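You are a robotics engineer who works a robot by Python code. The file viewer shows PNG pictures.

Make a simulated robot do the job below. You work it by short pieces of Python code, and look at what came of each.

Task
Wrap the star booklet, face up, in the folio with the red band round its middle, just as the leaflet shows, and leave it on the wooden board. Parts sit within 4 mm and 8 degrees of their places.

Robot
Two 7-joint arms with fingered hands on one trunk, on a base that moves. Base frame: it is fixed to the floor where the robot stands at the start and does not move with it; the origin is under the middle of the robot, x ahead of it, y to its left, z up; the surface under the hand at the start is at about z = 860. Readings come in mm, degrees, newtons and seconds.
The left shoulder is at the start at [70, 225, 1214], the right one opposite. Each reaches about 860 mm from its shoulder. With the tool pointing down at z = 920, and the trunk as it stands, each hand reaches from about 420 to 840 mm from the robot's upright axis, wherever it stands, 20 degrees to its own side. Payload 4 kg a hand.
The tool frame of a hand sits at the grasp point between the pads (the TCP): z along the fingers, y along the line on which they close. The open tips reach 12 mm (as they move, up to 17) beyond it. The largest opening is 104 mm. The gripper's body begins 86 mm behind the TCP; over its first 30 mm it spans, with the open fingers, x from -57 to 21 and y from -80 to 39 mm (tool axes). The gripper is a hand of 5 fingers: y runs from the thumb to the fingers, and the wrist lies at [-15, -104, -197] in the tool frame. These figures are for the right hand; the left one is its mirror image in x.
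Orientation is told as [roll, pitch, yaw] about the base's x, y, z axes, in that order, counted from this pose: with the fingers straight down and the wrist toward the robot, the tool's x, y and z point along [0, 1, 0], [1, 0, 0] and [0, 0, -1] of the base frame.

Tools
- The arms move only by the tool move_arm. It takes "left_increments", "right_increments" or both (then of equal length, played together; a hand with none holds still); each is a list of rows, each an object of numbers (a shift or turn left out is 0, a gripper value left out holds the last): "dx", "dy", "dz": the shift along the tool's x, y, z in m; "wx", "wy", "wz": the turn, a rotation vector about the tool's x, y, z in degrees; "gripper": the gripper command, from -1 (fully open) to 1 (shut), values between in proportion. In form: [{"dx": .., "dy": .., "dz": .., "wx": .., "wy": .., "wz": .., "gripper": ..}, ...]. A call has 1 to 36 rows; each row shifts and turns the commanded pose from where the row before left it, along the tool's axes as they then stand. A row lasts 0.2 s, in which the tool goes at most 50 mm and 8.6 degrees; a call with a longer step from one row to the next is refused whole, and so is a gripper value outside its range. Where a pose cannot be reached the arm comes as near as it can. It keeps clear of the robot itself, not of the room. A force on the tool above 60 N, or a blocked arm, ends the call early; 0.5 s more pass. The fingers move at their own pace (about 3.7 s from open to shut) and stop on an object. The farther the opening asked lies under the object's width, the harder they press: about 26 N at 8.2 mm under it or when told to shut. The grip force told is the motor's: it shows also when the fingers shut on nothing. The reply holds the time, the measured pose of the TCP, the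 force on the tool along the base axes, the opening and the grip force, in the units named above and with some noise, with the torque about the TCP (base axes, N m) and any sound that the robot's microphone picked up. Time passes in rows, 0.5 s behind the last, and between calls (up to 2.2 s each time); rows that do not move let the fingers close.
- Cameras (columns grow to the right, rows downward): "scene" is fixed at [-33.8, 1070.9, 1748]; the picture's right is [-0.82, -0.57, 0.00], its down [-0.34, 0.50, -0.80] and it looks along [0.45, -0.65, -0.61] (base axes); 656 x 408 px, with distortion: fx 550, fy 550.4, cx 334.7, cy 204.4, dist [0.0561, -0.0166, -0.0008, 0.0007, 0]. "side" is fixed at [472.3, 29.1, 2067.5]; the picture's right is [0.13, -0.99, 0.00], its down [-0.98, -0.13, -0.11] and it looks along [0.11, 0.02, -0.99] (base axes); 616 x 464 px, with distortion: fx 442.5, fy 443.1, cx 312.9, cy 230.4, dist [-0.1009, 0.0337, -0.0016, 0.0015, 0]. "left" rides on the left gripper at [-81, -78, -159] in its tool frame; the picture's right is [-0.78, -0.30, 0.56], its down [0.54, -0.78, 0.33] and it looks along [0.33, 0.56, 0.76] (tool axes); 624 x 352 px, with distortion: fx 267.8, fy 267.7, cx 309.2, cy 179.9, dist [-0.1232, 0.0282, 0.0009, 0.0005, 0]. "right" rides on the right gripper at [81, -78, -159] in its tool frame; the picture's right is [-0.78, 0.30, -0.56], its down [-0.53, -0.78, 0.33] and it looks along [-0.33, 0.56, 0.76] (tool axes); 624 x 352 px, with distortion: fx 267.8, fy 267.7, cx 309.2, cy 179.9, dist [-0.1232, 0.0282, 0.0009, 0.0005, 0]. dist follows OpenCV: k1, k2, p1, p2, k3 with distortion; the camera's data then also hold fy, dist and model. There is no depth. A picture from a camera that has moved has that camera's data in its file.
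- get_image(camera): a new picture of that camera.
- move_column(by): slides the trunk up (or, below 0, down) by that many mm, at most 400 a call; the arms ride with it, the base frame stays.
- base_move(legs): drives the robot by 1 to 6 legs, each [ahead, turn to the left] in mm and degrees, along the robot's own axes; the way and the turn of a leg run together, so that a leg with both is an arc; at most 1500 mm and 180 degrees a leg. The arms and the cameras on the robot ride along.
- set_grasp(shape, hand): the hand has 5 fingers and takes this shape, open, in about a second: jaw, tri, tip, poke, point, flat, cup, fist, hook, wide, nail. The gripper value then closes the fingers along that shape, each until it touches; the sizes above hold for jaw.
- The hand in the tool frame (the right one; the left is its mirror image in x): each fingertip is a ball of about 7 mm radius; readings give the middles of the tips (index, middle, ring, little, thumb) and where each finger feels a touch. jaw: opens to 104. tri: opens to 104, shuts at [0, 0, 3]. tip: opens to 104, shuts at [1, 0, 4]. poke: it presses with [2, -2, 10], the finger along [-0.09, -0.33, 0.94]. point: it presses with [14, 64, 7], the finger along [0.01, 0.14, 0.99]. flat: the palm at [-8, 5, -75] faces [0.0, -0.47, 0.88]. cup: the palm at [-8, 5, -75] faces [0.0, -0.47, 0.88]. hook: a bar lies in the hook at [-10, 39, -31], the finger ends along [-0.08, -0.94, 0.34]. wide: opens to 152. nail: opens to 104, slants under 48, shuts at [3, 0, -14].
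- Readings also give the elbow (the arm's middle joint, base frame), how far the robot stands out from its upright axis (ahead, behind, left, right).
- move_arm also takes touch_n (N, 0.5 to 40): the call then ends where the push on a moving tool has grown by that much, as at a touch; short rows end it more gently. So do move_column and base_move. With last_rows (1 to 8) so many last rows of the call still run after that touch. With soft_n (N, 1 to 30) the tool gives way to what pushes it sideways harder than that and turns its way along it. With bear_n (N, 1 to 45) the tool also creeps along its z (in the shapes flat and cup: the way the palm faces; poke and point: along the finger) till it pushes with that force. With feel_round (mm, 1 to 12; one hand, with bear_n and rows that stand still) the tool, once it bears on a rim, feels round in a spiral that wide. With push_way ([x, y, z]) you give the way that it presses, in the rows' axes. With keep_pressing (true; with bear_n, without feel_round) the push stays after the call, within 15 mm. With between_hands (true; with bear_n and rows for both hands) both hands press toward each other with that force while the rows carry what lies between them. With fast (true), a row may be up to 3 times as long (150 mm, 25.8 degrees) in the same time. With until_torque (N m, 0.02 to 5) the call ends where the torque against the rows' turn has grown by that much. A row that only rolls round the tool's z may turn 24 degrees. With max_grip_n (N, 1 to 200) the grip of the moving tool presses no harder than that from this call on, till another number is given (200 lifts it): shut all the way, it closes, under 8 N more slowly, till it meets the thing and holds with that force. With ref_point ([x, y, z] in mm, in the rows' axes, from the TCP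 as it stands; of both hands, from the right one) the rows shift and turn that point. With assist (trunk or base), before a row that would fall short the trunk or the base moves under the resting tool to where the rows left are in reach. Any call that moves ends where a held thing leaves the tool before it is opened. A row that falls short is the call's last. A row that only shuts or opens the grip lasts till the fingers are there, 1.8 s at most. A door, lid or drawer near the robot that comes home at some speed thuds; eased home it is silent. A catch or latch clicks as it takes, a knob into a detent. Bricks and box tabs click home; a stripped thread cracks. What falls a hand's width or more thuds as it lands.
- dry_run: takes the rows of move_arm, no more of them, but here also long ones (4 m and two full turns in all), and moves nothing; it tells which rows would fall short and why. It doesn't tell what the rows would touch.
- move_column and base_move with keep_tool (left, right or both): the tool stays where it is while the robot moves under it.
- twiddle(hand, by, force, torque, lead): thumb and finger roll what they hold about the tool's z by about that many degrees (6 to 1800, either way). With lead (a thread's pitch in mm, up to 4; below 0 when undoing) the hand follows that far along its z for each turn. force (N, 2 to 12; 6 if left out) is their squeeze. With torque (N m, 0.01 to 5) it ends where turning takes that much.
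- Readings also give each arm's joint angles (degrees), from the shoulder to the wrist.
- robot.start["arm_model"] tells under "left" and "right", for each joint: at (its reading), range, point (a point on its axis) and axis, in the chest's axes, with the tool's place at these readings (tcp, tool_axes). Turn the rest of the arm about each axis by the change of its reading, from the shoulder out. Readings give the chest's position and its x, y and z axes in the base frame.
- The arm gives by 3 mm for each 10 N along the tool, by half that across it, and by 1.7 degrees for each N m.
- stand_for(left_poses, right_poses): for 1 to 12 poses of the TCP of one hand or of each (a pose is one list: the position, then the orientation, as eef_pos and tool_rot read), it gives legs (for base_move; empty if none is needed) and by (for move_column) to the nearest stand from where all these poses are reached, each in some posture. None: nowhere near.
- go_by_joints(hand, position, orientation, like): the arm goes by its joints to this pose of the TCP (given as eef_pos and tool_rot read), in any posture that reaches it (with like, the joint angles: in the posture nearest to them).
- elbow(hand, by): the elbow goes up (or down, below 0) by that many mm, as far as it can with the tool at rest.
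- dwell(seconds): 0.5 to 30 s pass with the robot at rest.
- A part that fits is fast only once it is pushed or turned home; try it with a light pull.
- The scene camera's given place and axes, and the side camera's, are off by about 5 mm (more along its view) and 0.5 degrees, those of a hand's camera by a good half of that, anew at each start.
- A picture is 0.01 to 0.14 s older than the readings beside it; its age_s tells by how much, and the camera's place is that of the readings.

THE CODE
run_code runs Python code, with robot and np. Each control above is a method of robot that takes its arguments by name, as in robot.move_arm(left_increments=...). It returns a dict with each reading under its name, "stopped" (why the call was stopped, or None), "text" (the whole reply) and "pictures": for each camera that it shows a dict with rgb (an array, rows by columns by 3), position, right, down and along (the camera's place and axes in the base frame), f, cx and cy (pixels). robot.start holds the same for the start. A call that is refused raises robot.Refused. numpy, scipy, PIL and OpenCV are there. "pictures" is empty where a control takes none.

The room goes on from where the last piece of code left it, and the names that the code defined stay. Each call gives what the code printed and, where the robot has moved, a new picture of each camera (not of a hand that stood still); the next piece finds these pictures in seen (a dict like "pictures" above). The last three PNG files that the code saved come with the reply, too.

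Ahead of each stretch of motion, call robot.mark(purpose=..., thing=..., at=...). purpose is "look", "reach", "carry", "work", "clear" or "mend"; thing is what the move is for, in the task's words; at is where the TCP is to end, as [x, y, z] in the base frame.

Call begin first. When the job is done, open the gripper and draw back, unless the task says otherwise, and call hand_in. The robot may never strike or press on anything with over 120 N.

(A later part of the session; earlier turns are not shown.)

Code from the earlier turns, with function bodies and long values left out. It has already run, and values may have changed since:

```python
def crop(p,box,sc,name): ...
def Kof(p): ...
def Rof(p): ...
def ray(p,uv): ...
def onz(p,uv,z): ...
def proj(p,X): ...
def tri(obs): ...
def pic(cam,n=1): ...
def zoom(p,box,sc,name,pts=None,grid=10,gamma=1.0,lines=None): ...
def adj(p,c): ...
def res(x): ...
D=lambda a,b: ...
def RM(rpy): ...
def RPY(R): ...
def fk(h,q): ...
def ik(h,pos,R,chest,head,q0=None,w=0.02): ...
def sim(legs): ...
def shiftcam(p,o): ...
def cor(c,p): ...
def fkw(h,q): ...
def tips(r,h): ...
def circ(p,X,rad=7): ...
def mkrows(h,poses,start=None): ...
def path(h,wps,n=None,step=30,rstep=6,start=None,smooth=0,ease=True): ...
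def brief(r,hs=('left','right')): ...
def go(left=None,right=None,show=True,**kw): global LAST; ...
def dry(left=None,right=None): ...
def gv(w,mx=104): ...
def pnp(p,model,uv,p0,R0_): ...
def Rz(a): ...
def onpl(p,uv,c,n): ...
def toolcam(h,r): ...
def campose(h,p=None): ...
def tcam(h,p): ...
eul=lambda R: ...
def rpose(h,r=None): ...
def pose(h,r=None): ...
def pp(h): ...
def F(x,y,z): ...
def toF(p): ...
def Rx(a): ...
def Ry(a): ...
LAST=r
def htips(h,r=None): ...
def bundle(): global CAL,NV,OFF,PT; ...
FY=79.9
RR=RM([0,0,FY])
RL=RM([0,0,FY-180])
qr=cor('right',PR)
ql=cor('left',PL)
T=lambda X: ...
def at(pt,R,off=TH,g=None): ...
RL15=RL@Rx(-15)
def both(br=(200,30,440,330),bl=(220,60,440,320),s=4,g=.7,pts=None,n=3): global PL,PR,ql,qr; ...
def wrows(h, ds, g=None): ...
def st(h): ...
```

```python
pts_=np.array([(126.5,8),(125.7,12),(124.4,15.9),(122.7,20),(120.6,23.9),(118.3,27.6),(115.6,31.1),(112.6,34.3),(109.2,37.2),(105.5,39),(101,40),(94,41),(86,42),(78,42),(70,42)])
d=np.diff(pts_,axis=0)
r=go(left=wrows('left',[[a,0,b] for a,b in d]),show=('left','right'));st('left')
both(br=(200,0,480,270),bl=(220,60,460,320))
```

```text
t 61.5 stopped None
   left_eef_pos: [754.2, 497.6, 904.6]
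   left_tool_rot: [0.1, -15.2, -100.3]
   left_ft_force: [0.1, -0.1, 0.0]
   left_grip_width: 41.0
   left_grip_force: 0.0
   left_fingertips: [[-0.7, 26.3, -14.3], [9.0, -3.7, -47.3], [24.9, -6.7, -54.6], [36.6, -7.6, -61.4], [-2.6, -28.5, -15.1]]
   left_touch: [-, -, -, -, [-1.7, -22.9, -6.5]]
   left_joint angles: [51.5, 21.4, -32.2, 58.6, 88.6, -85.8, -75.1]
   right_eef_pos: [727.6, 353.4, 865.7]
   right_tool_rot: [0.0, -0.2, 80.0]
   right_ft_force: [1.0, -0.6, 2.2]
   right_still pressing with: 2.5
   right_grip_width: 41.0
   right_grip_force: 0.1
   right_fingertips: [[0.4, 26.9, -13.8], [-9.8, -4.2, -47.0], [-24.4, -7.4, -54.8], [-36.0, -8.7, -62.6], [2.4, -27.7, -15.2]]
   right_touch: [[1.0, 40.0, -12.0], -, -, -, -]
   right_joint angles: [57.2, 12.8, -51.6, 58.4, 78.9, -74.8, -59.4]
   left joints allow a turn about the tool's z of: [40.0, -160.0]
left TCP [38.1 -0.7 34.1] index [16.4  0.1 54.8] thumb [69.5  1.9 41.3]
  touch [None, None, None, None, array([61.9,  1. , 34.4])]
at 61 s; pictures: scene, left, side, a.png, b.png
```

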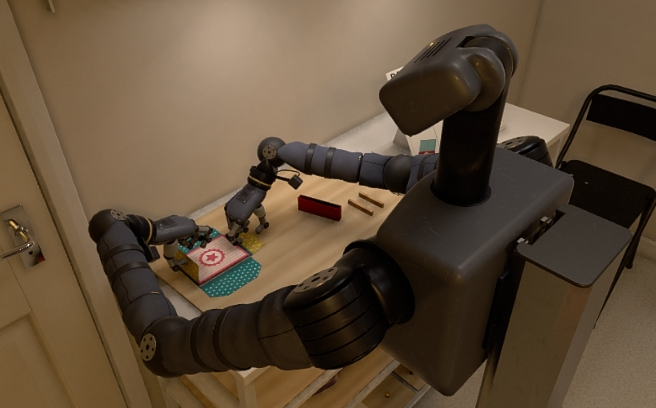

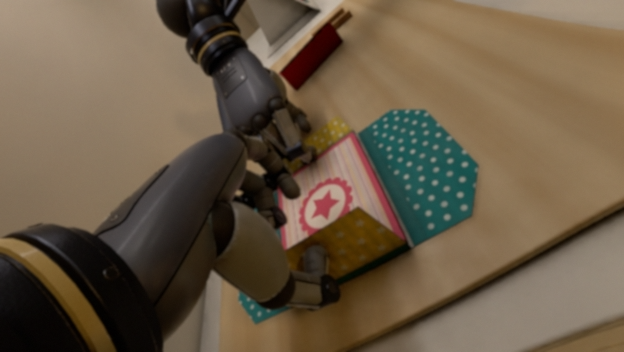

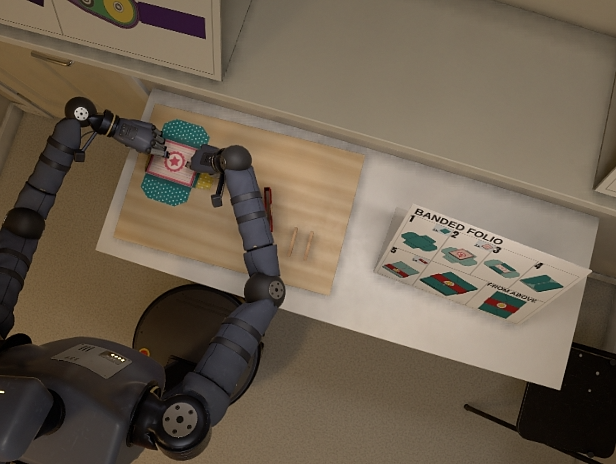

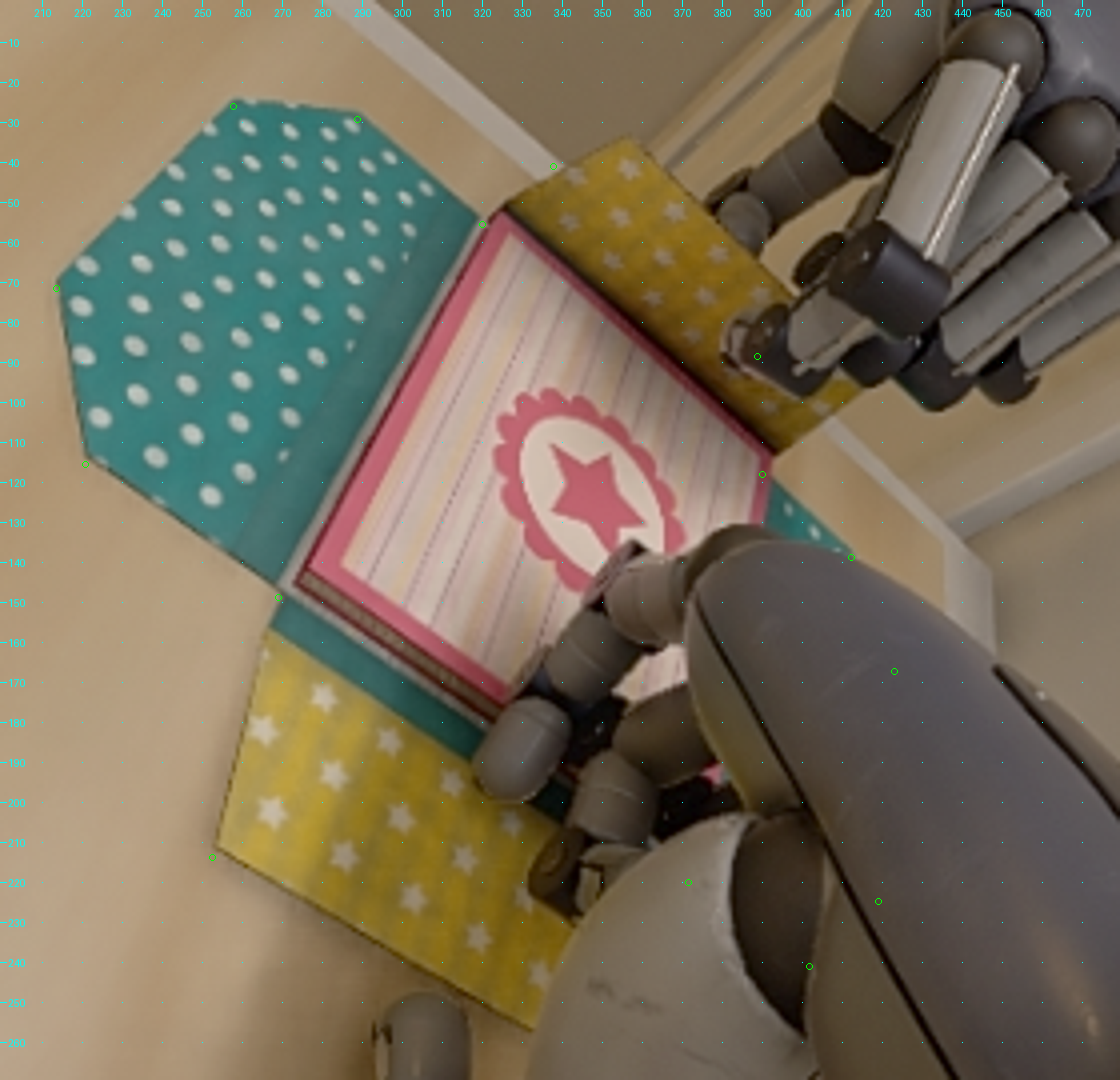

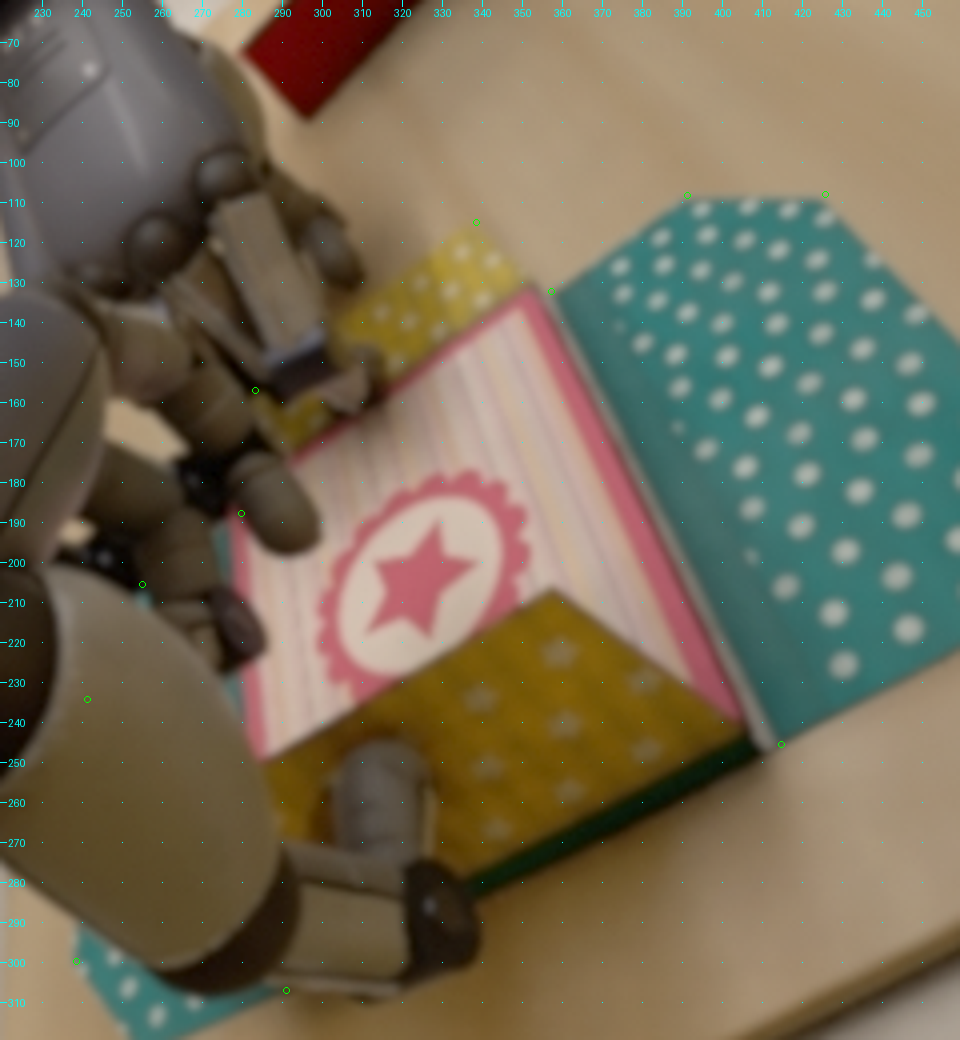

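```python
pts_=np.array([(69.5,42),(65,39),(61.5,35),(59,30),(57.5,25),(57,21),(57,19),(57,17.5),(57,16.5),(57,15.5),(57,14.5)])
d=np.diff(pts_,axis=0);rows=wrows('left',[[a,0,b] for a,b in d])
t=robot.dry_run(left_increments=rows)['text'];print(t)
if t.startswith('every'):
    r=go(left=rows,touch_n=3,show=('left','right'));st('left')
    both(br=(200,0,480,270),bl=(220,60,460,320))
```

```text
every row is in reach
left fingertips at the last pose, as now bent (base frame): [[747.0, 462.0, 897.0], [763.0, 498.0, 921.0], [780.0, 500.0, 928.0], [792.0, 501.0, 934.0], [753.0, 515.0, 884.0]]
t 64.2 stopped stopped in row 10 (left hand): the force on the tool changed by as much as was asked; the commanded pose now lies on the row's line, as far along as the tool got
   left_eef_pos: [752.1, 483.9, 879.0]
   left_tool_rot: [0.3, -15.0, -100.3]
   left_ft_force: [-0.9, -0.5, 2.5]
   left_grip_width: 41.6
   left_grip_force: 0.1
   left_fingertips: [[-0.7, 26.3, -14.3], [9.0, -3.7, -47.3], [24.9, -6.7, -54.6], [36.6, -7.6, -61.4], [-2.2, -28.3, -15.2]]
   left_touch: [-, -, -, -, [1.1, -31.5, -7.0]]
   left_joint angles: [50.4, 19.4, -32.9, 56.0, 87.5, -83.6, -77.4]
   right_eef_pos: [727.7, 353.9, 866.1]
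   right_tool_rot: [-0.1, -0.3, 80.0]
   right_ft_force: [-1.2, -1.4, 3.6]
   right_still pressing with: 2.5
   right_grip_width: 39.5
   right_grip_force: 0.1
   right_fingertips: [[0.1, 26.9, -13.1], [-9.8, -4.2, -47.0], [-24.4, -7.4, -54.8], [-36.0, -8.7, -62.6], [2.4, -27.7, -15.2]]
   right_touch: [[0.9, 40.2, -11.3], -, -, -, -]
   right_joint angles: [57.3, 12.6, -51.6, 58.2, 79.0, -74.8, -59.5]
   left joints allow a turn about the tool's z of: [40.0, -170.0]
   stopped in row 10 (left hand): the force on the tool changed by as much as was asked; the commanded pose now lies on the row's line, as far along as the tool got
left TCP [24.9  0.8 10.4] index [ 3.2  1.6 31. ] thumb [56.2  3.  17.8]
  touch [None, None, None, None, array([57.1, -0.3,  9. ])]
at 64 s; pictures: scene, left, side, a.png, b.png
```

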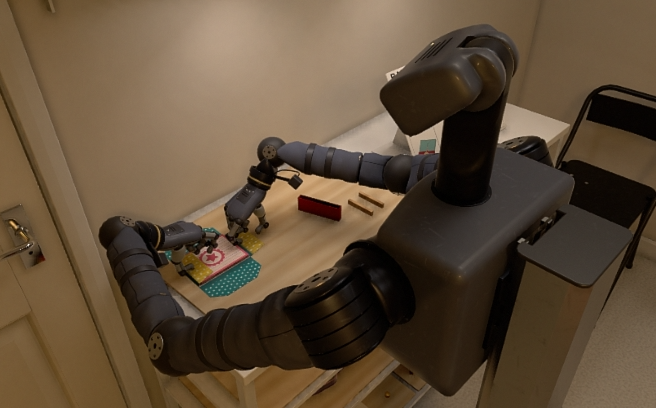

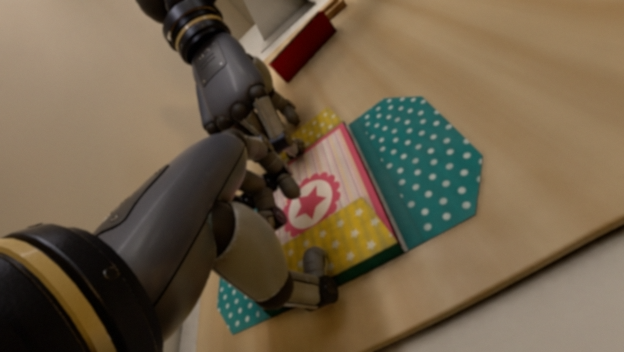

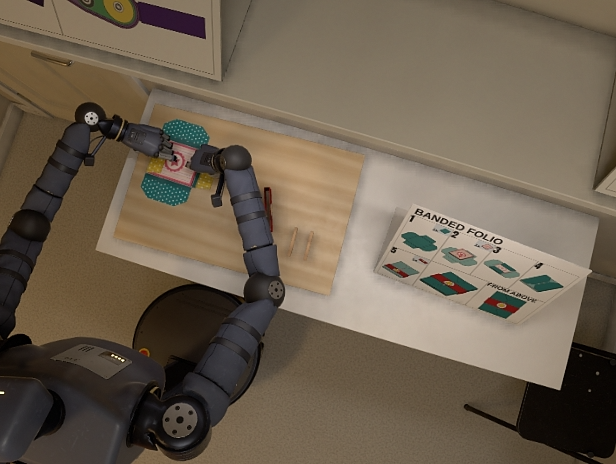

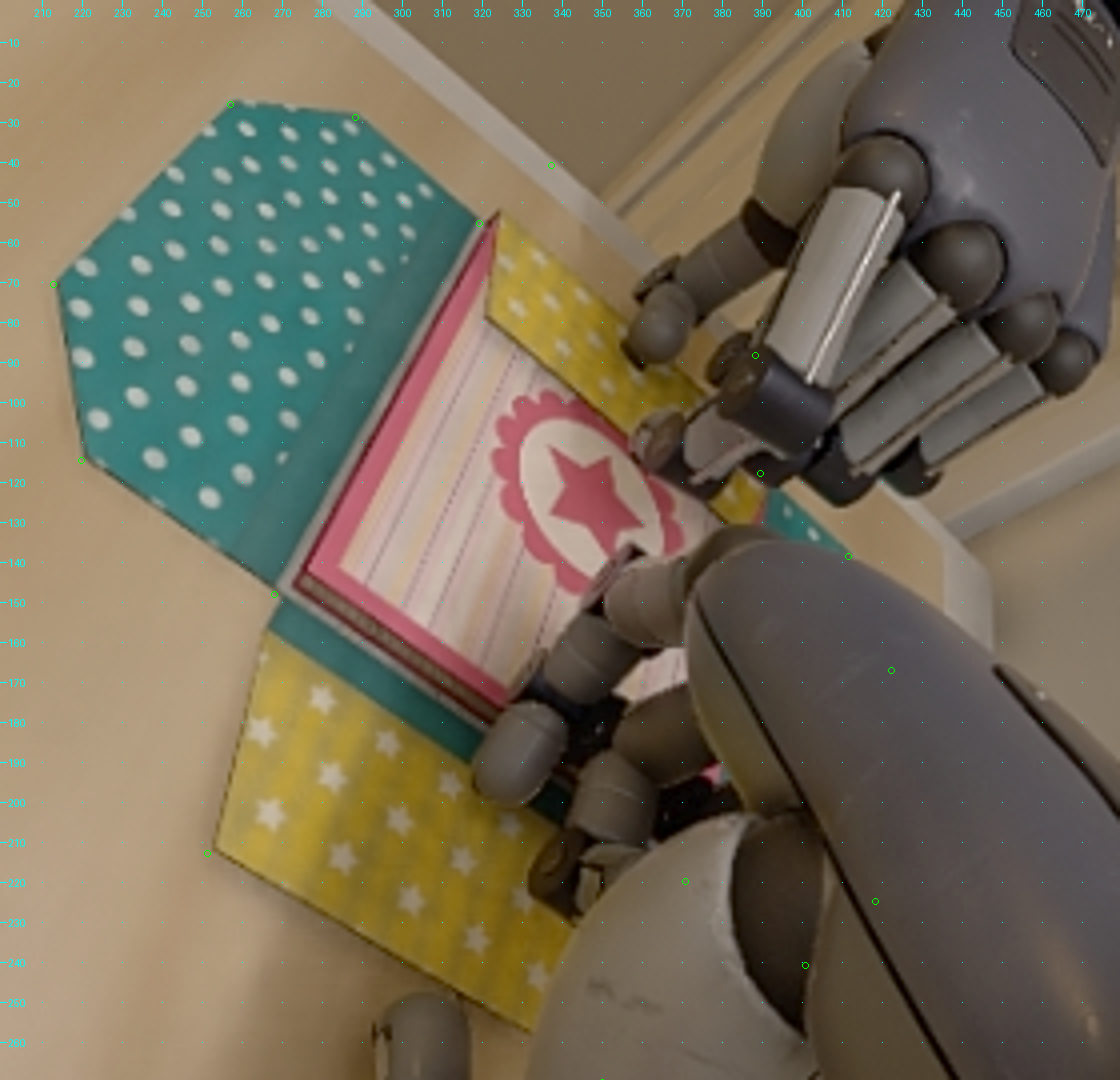

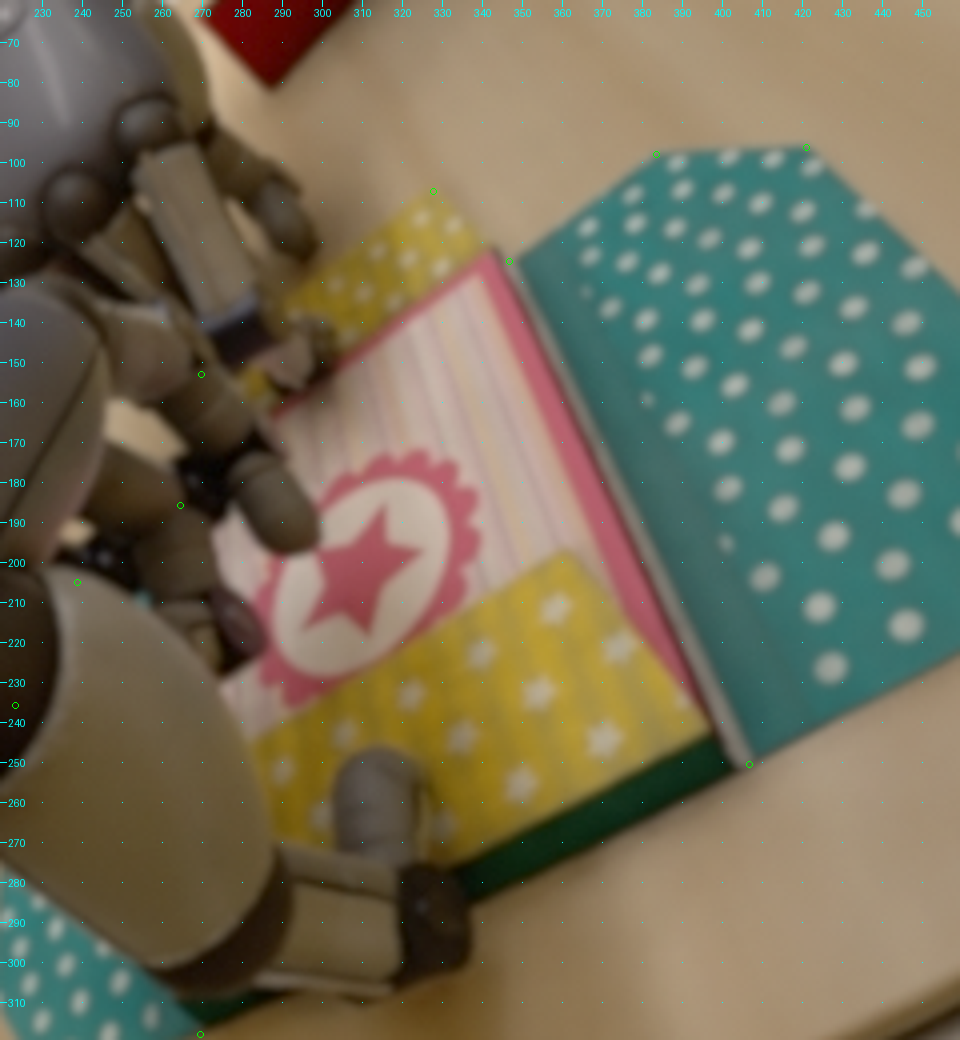

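```python
IXO=np.array([0,57.5,2.6])
tg=at(F(45,0,45),RL,IXO)
robot.mark(purpose='reach',thing='folio, to steady it',at=at(F(50,0,16),RL,IXO)[0].tolist())
p,R=pose('left')
pl_=path('left',[(p+Rz(FY)@[6,0,25],R),(tg[0],tg[1],-1)],n=10,smooth=.6)
r=go(left=pl_);st('left')
both(br=(200,0,480,270),bl=(220,60,460,320))
```

```text
t 66.6 stopped None
   left_eef_pos: [765.7, 560.6, 915.5]
   left_tool_rot: [0.3, -0.1, -100.0]
   left_ft_force: [0.5, 0.5, -1.0]
   left_grip_width: 98.4
   left_grip_force: 0.1
   left_fingertips: [[0.8, 57.7, 2.0], [9.0, -3.7, -47.3], [24.9, -6.7, -54.6], [36.6, -7.6, -61.4], [-0.6, -59.1, 2.0]]
   left_joint angles: [56.0, 26.3, -36.6, 61.9, 80.9, -91.4, -70.8]
   left joints allow a turn about the tool's z of: [50.0, -150.0]
left TCP [102.9  -0.2  48. ] index [45.2 -1.  46.1] thumb [162.    0.4  45.9]
at 67 s; pictures: scene, left, side, a.png, b.png
```

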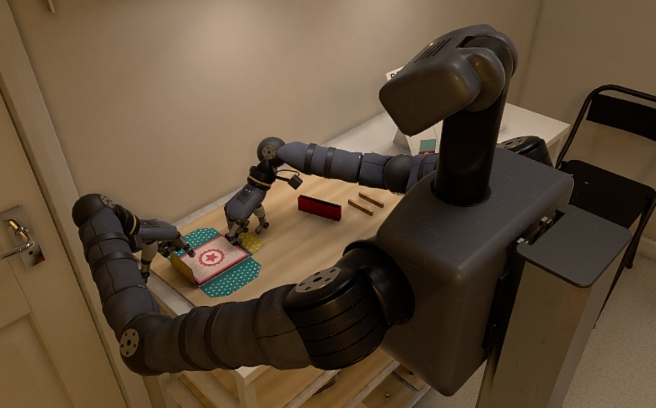

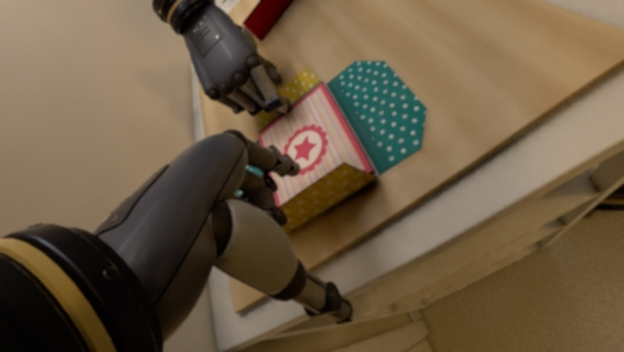

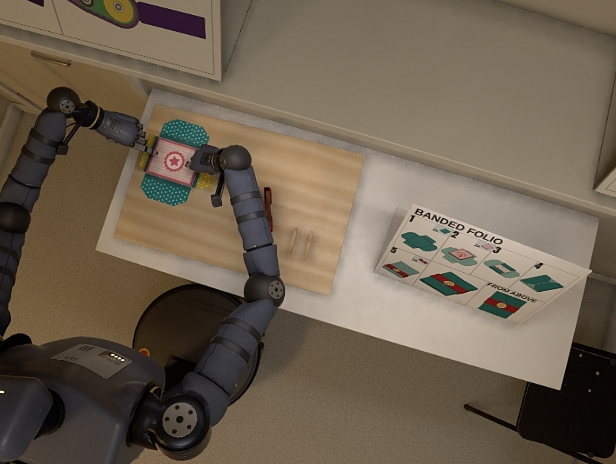

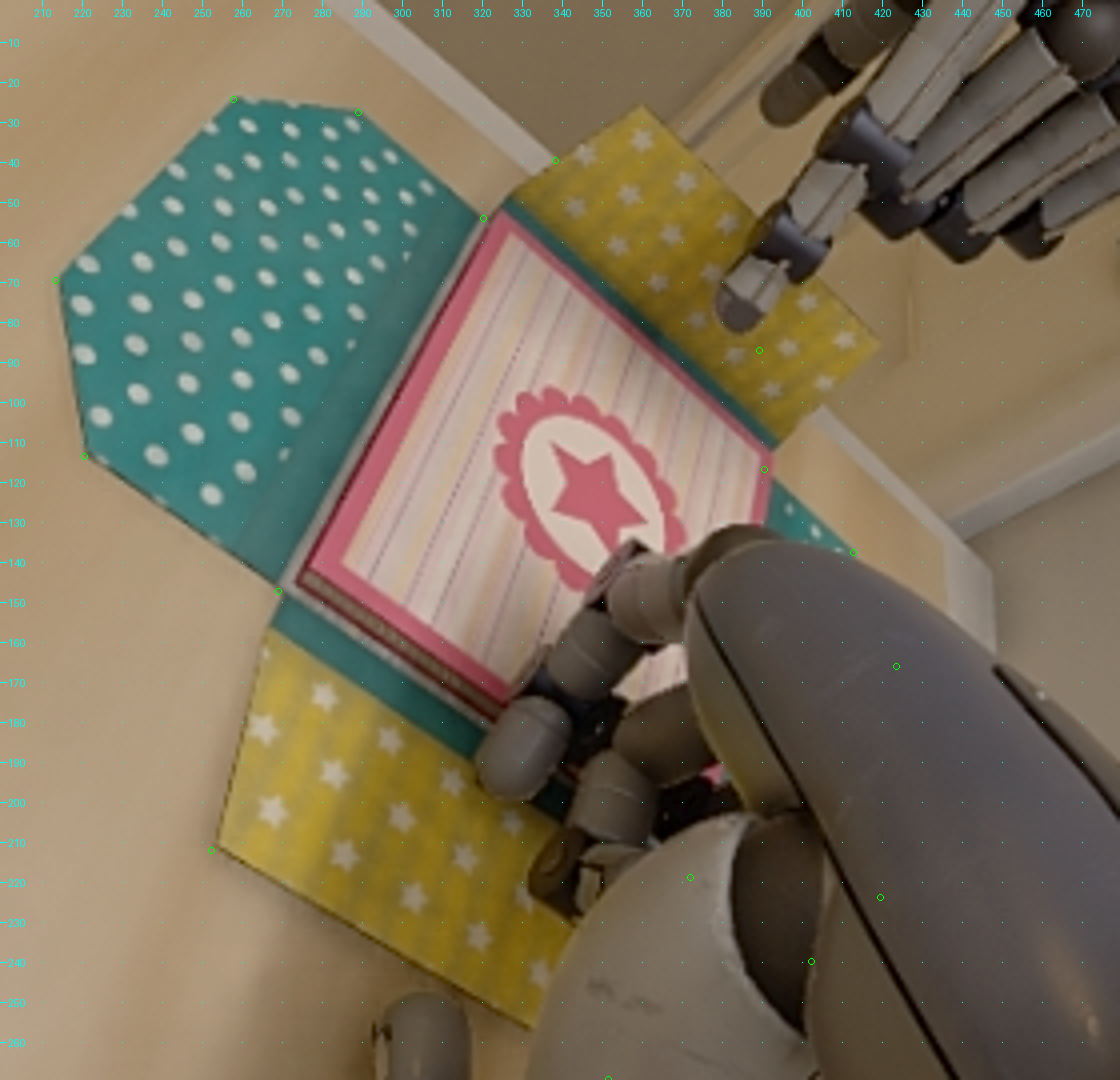

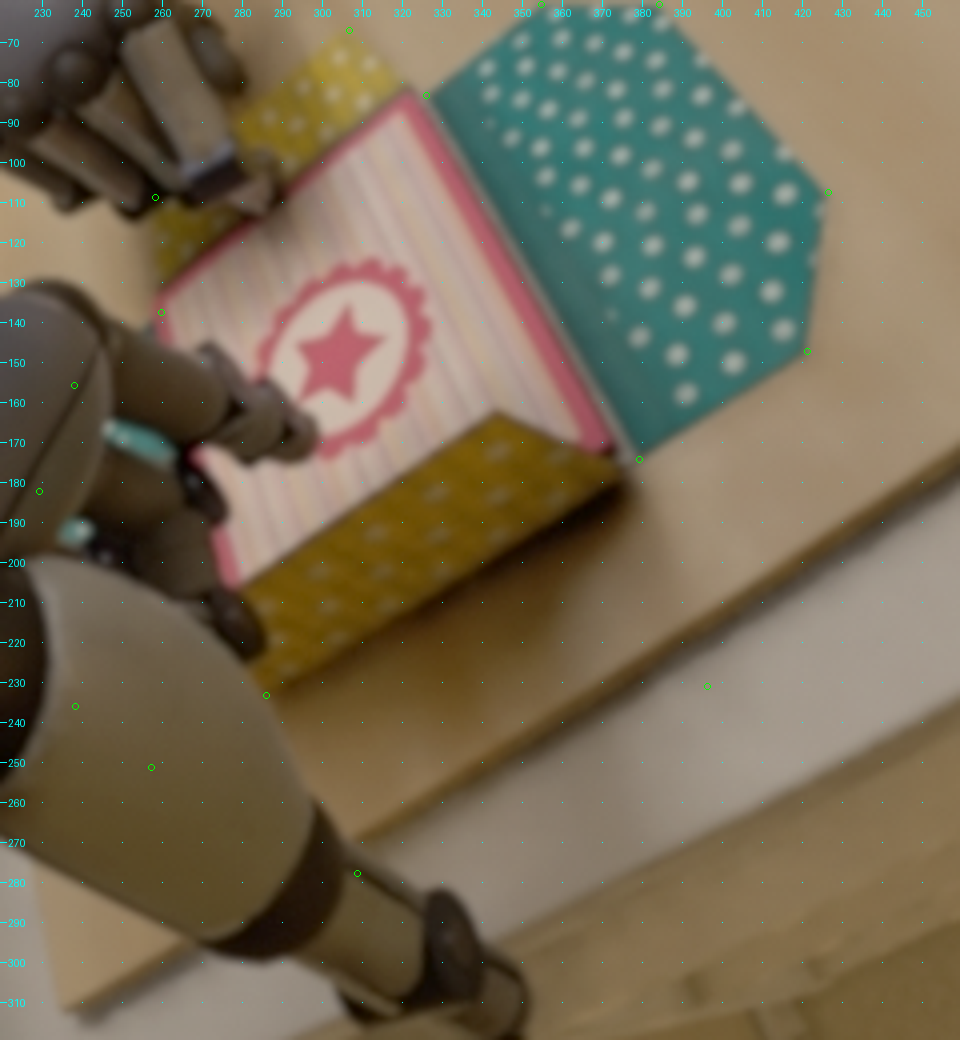

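```python
X,e=tri([(qr,(359.8,25.5)),(ql,(343.3,162.3))]);print(toF(X),e)
Yn=Rz(FY)[:,1]
print(toF(onpl(qr,(359.8,25.5),F(0,44.2,0),Yn)),toF(onpl(qr,(419.5,85.5),F(0,-44.2,0),Yn)))
print('h2',toF(tri([(qr,(326,48)),(ql,(375,178))])[0]),toF(onpl(qr,(393.5,111),F(0,-53,0),Yn)))
zoom(qr,(305,15,430,125),9,'a.png',gamma=.6)
p_=pic('scene',6);zoom(p_,(140,205,280,310),9,'b.png',gamma=.6)
P_=pic('right',3);zoom(P_,(305,15,430,125),9,'c.png',gamma=.6)
```

```text
[73.1 43.6 49.5] [0.8, 0.8]
[74.  44.2 49. ] [ 74.8 -44.2  48.4]
h2 [74.9 52.1  7.2] [ 75.9 -53.    4.8]
at 67 s; pictures: a.png, b.png, c.png
```

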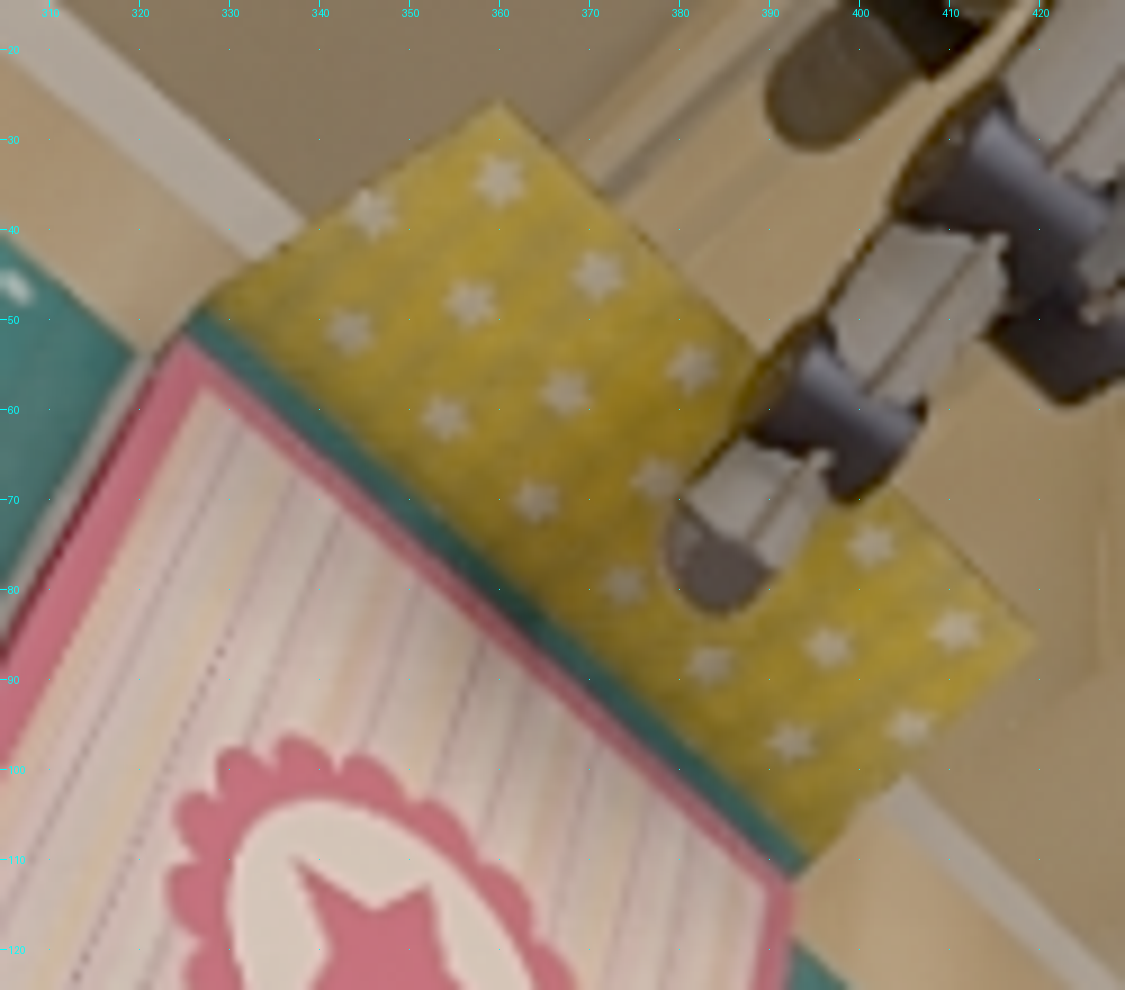

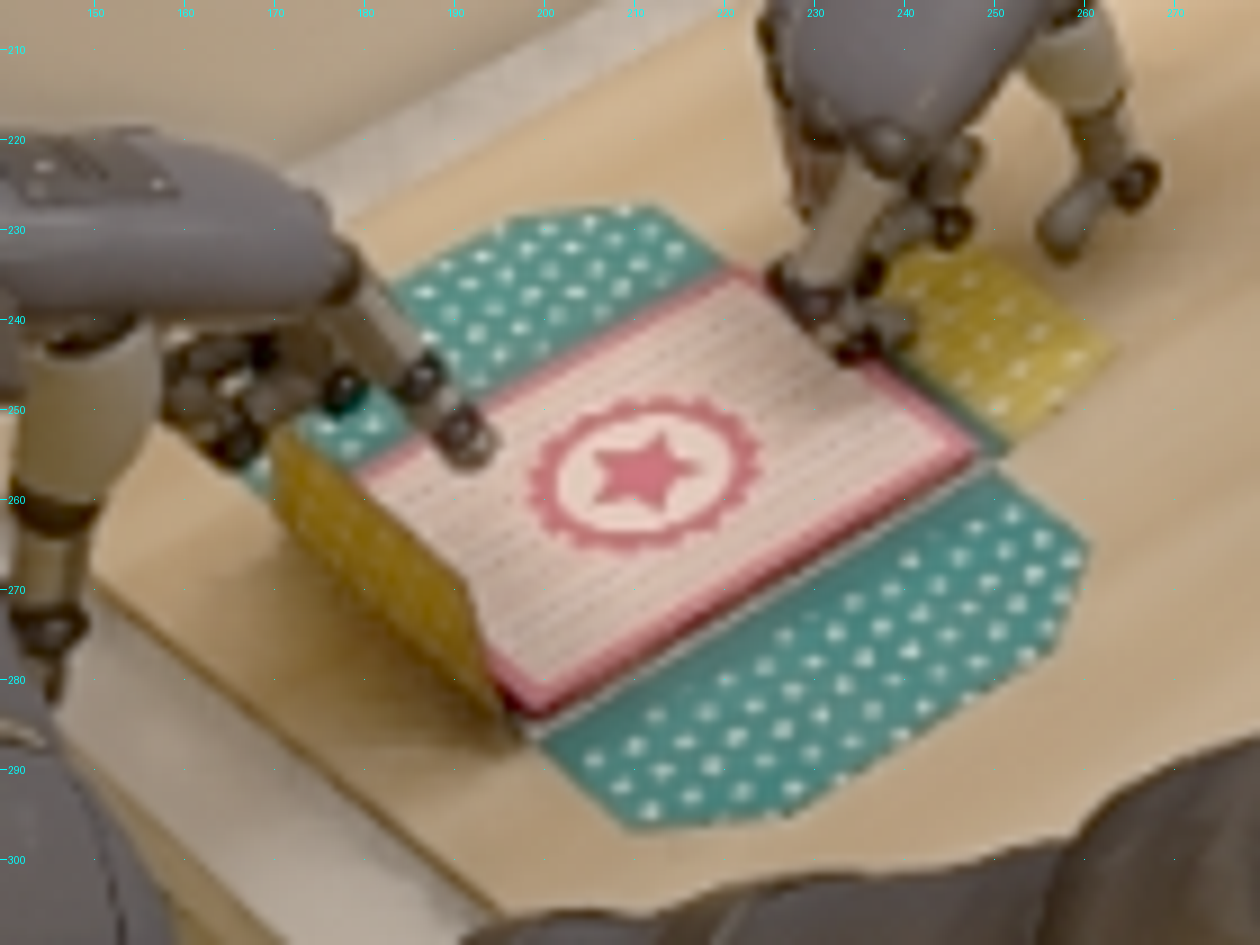

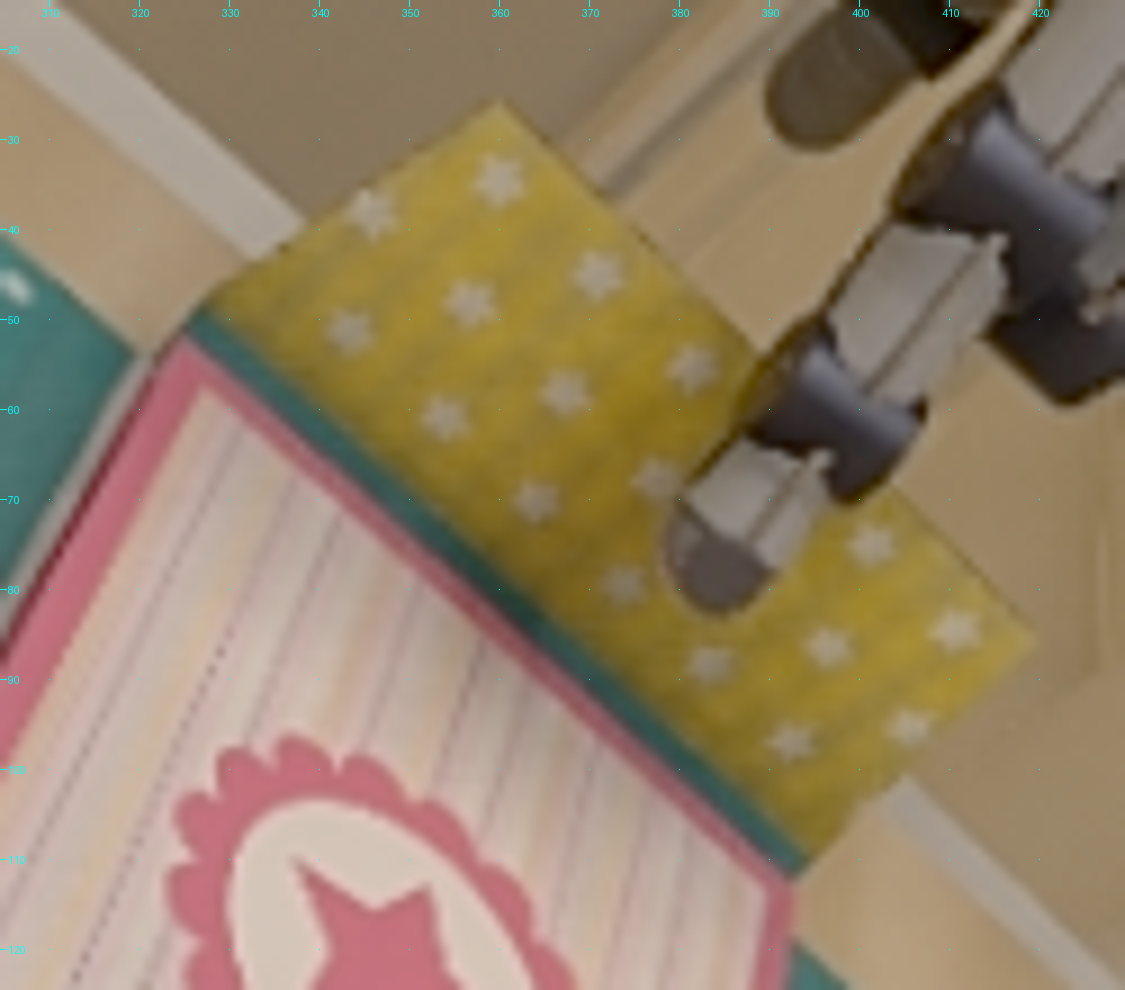

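```python
robot.mark(purpose='work',thing='left short flap of the folio',at=at(F(52,0,15),RL,IXO)[0].tolist())
W=[(58,62),(80,63),(89,54),(86,43),(70,40),(58,32),(53,21)]
pl_=path('left',[at(F(a,0,b),RL,IXO) for a,b in W],step=9,smooth=.3)
r=go(left=pl_,show=False)
r=go(left=[dict(dz=.001)]*9,touch_n=3,show=('left','right'));st('left')
both(br=(200,0,480,270),bl=(220,60,460,320))
```

```text
t 72.2 stopped stopped in row 9 (left hand): the force on the tool changed by as much as was asked; the commanded pose now lies on the row's line, as far along as the tool got
   left_eef_pos: [766.4, 567.9, 886.1]
   left_tool_rot: [0.1, -0.3, -100.1]
   left_ft_force: [-0.1, -1.0, 1.7]
   left_grip_width: 96.0
   left_grip_force: 0.1
   left_fingertips: [[-0.5, 57.2, 2.3], [9.0, -3.7, -47.3], [24.9, -6.7, -54.6], [36.6, -7.6, -61.4], [-0.6, -59.1, 2.0]]
   left_touch: [[-1.3, 57.8, 7.8], -, -, -, -]
   left_joint angles: [54.1, 25.7, -36.2, 58.4, 80.1, -89.6, -74.9]
   right_eef_pos: [728.3, 354.1, 864.7]
   right_tool_rot: [0.0, -0.3, 80.0]
   right_ft_force: [0.2, -0.8, 3.4]
   right_still pressing with: 2.5
   right_grip_width: 40.4
   right_grip_force: 0.1
   right_fingertips: [[0.8, 27.8, -13.6], [-9.8, -4.2, -47.0], [-24.4, -7.4, -54.8], [-36.0, -8.7, -62.6], [2.4, -27.7, -15.2]]
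   right_touch: [[1.1, 40.9, -11.4], -, -, -, -]
   right_joint angles: [57.2, 12.7, -51.6, 58.3, 79.0, -74.8, -59.5]
   left joints allow a turn about the tool's z of: [40.0, -190.0]
   stopped in row 9 (left hand): the force on the tool changed by as much as was asked; the commanded pose now lies on the row's line, as far along as the tool got
left TCP [110.2   0.4  17.5] index [52.9  0.8 15.8] thumb [168.8   1.2  15.6]
  touch [array([51.2,  1.1, 10.8]), None, None, None, None]
at 74 s; pictures: scene, left, side, a.png, b.png
```

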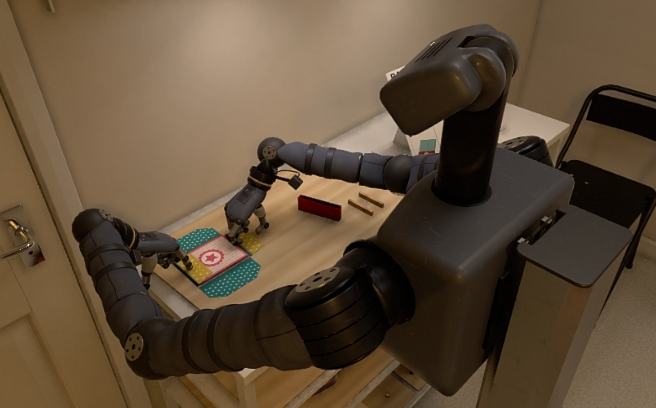

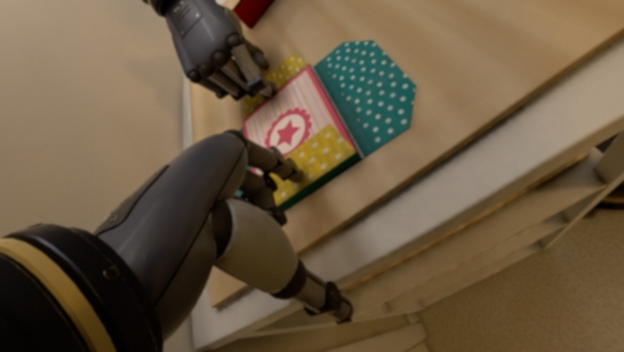

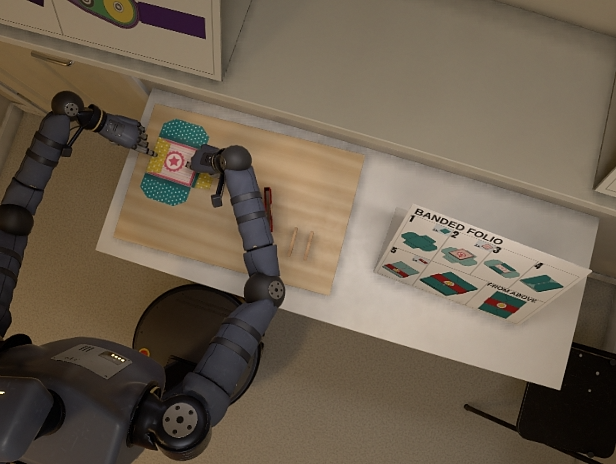

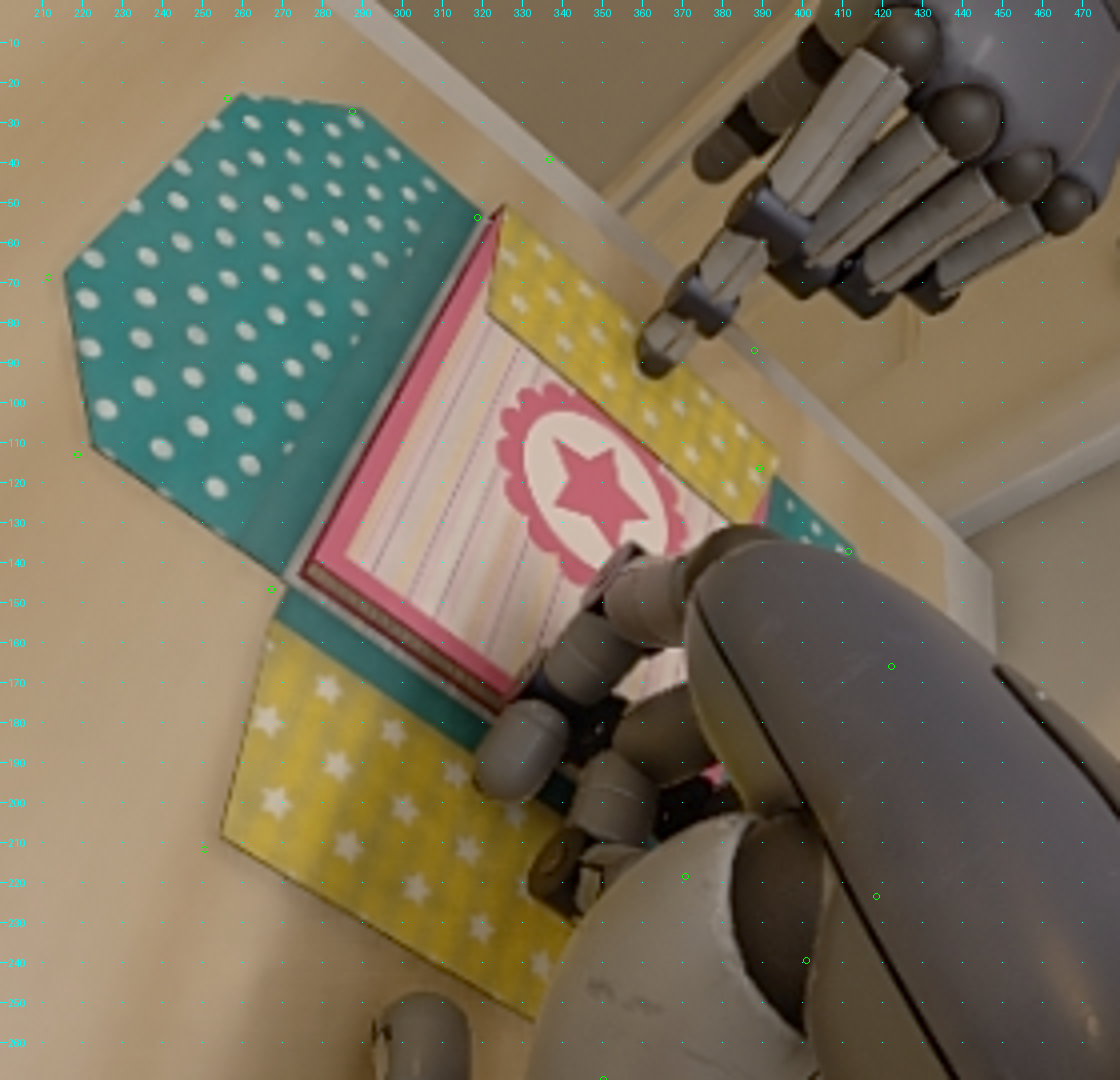

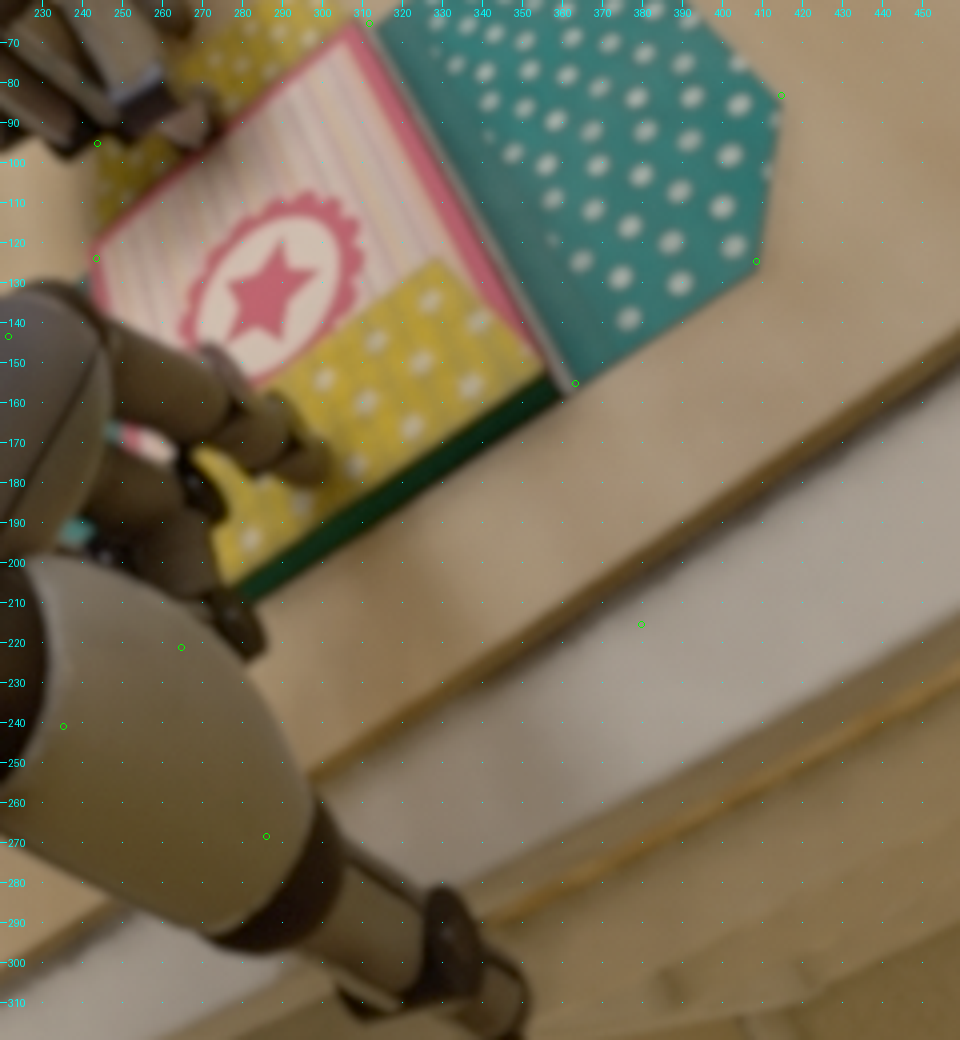

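```python
r=go(left=[dict(dx=0.)]*3,bear_n=5,keep_pressing=True)
FO=F(1.5,0,0)
RR8=RR@Rx(-8)
robot.mark(purpose='reach',thing='right short flap of the folio',at=at(F(-133,1,8),RR8)[0].tolist())
r=go(right=path('right',[at(F(-133,1,11),RR8)],n=4),show=False)
def down(h): return (pose(h)[1].T@[0,0,-1.]).tolist()
r=go(right=[dict(dx=0.)]*6,bear_n=3.5,push_way=down('right'));st('right')
both(br=(230,150,400,320),bl=(200,0,340,130),s=6)
```

```text
t 76.5 stopped None
   left_eef_pos: [764.8, 567.9, 887.3]
   left_tool_rot: [0.2, -0.8, -100.0]
   left_ft_force: [1.0, -1.5, 5.0]
   left_mean force: [0.66, -0.47, 4.46]
   left_still pressing with: 5
   left_grip_width: 91.1
   left_grip_force: 0.1
   left_fingertips: [[0.7, 51.7, 4.5], [9.0, -3.7, -47.3], [24.9, -6.7, -54.6], [36.6, -7.6, -61.4], [-0.6, -59.1, 2.0]]
   left_touch: [[-3.7, 55.7, 9.4], -, -, -, -]
   left_joint angles: [54.0, 25.8, -35.9, 58.6, 80.5, -89.6, -74.9]
   left joints allow a turn about the tool's z of: [40.0, -190.0]
t 80.1 stopped None
   right_eef_pos: [728.2, 359.0, 865.0]
   right_tool_rot: [-0.3, -7.4, 80.0]
   right_ft_force: [-0.5, -0.6, 3.8]
   right_mean force: [0.01, -0.16, 1.62]
   right_grip_width: 40.4
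   right_grip_force: 0.0
   right_fingertips: [[0.7, 27.2, -12.3], [-9.8, -4.2, -47.0], [-24.4, -7.4, -54.8], [-36.0, -8.7, -62.6], [0.9, -28.3, -15.4]]
   right_touch: [-, -, -, -, [-3.5, -29.9, -8.3]]
   right_joint angles: [54.2, 13.6, -47.7, 58.7, 83.1, -72.8, -64.1]
   right joints allow a turn about the tool's z of: [170.0, -30.0]
right TCP [-102.4    1.6   -6.9] index [-77.1   2.1   8.6] thumb [-132.4    2.3    4.5]
  touch [None, None, None, None, array([-133. ,   -2.1,   -2.7])]
at 82 s; pictures: scene, right, left, side, a.png, b.png
```

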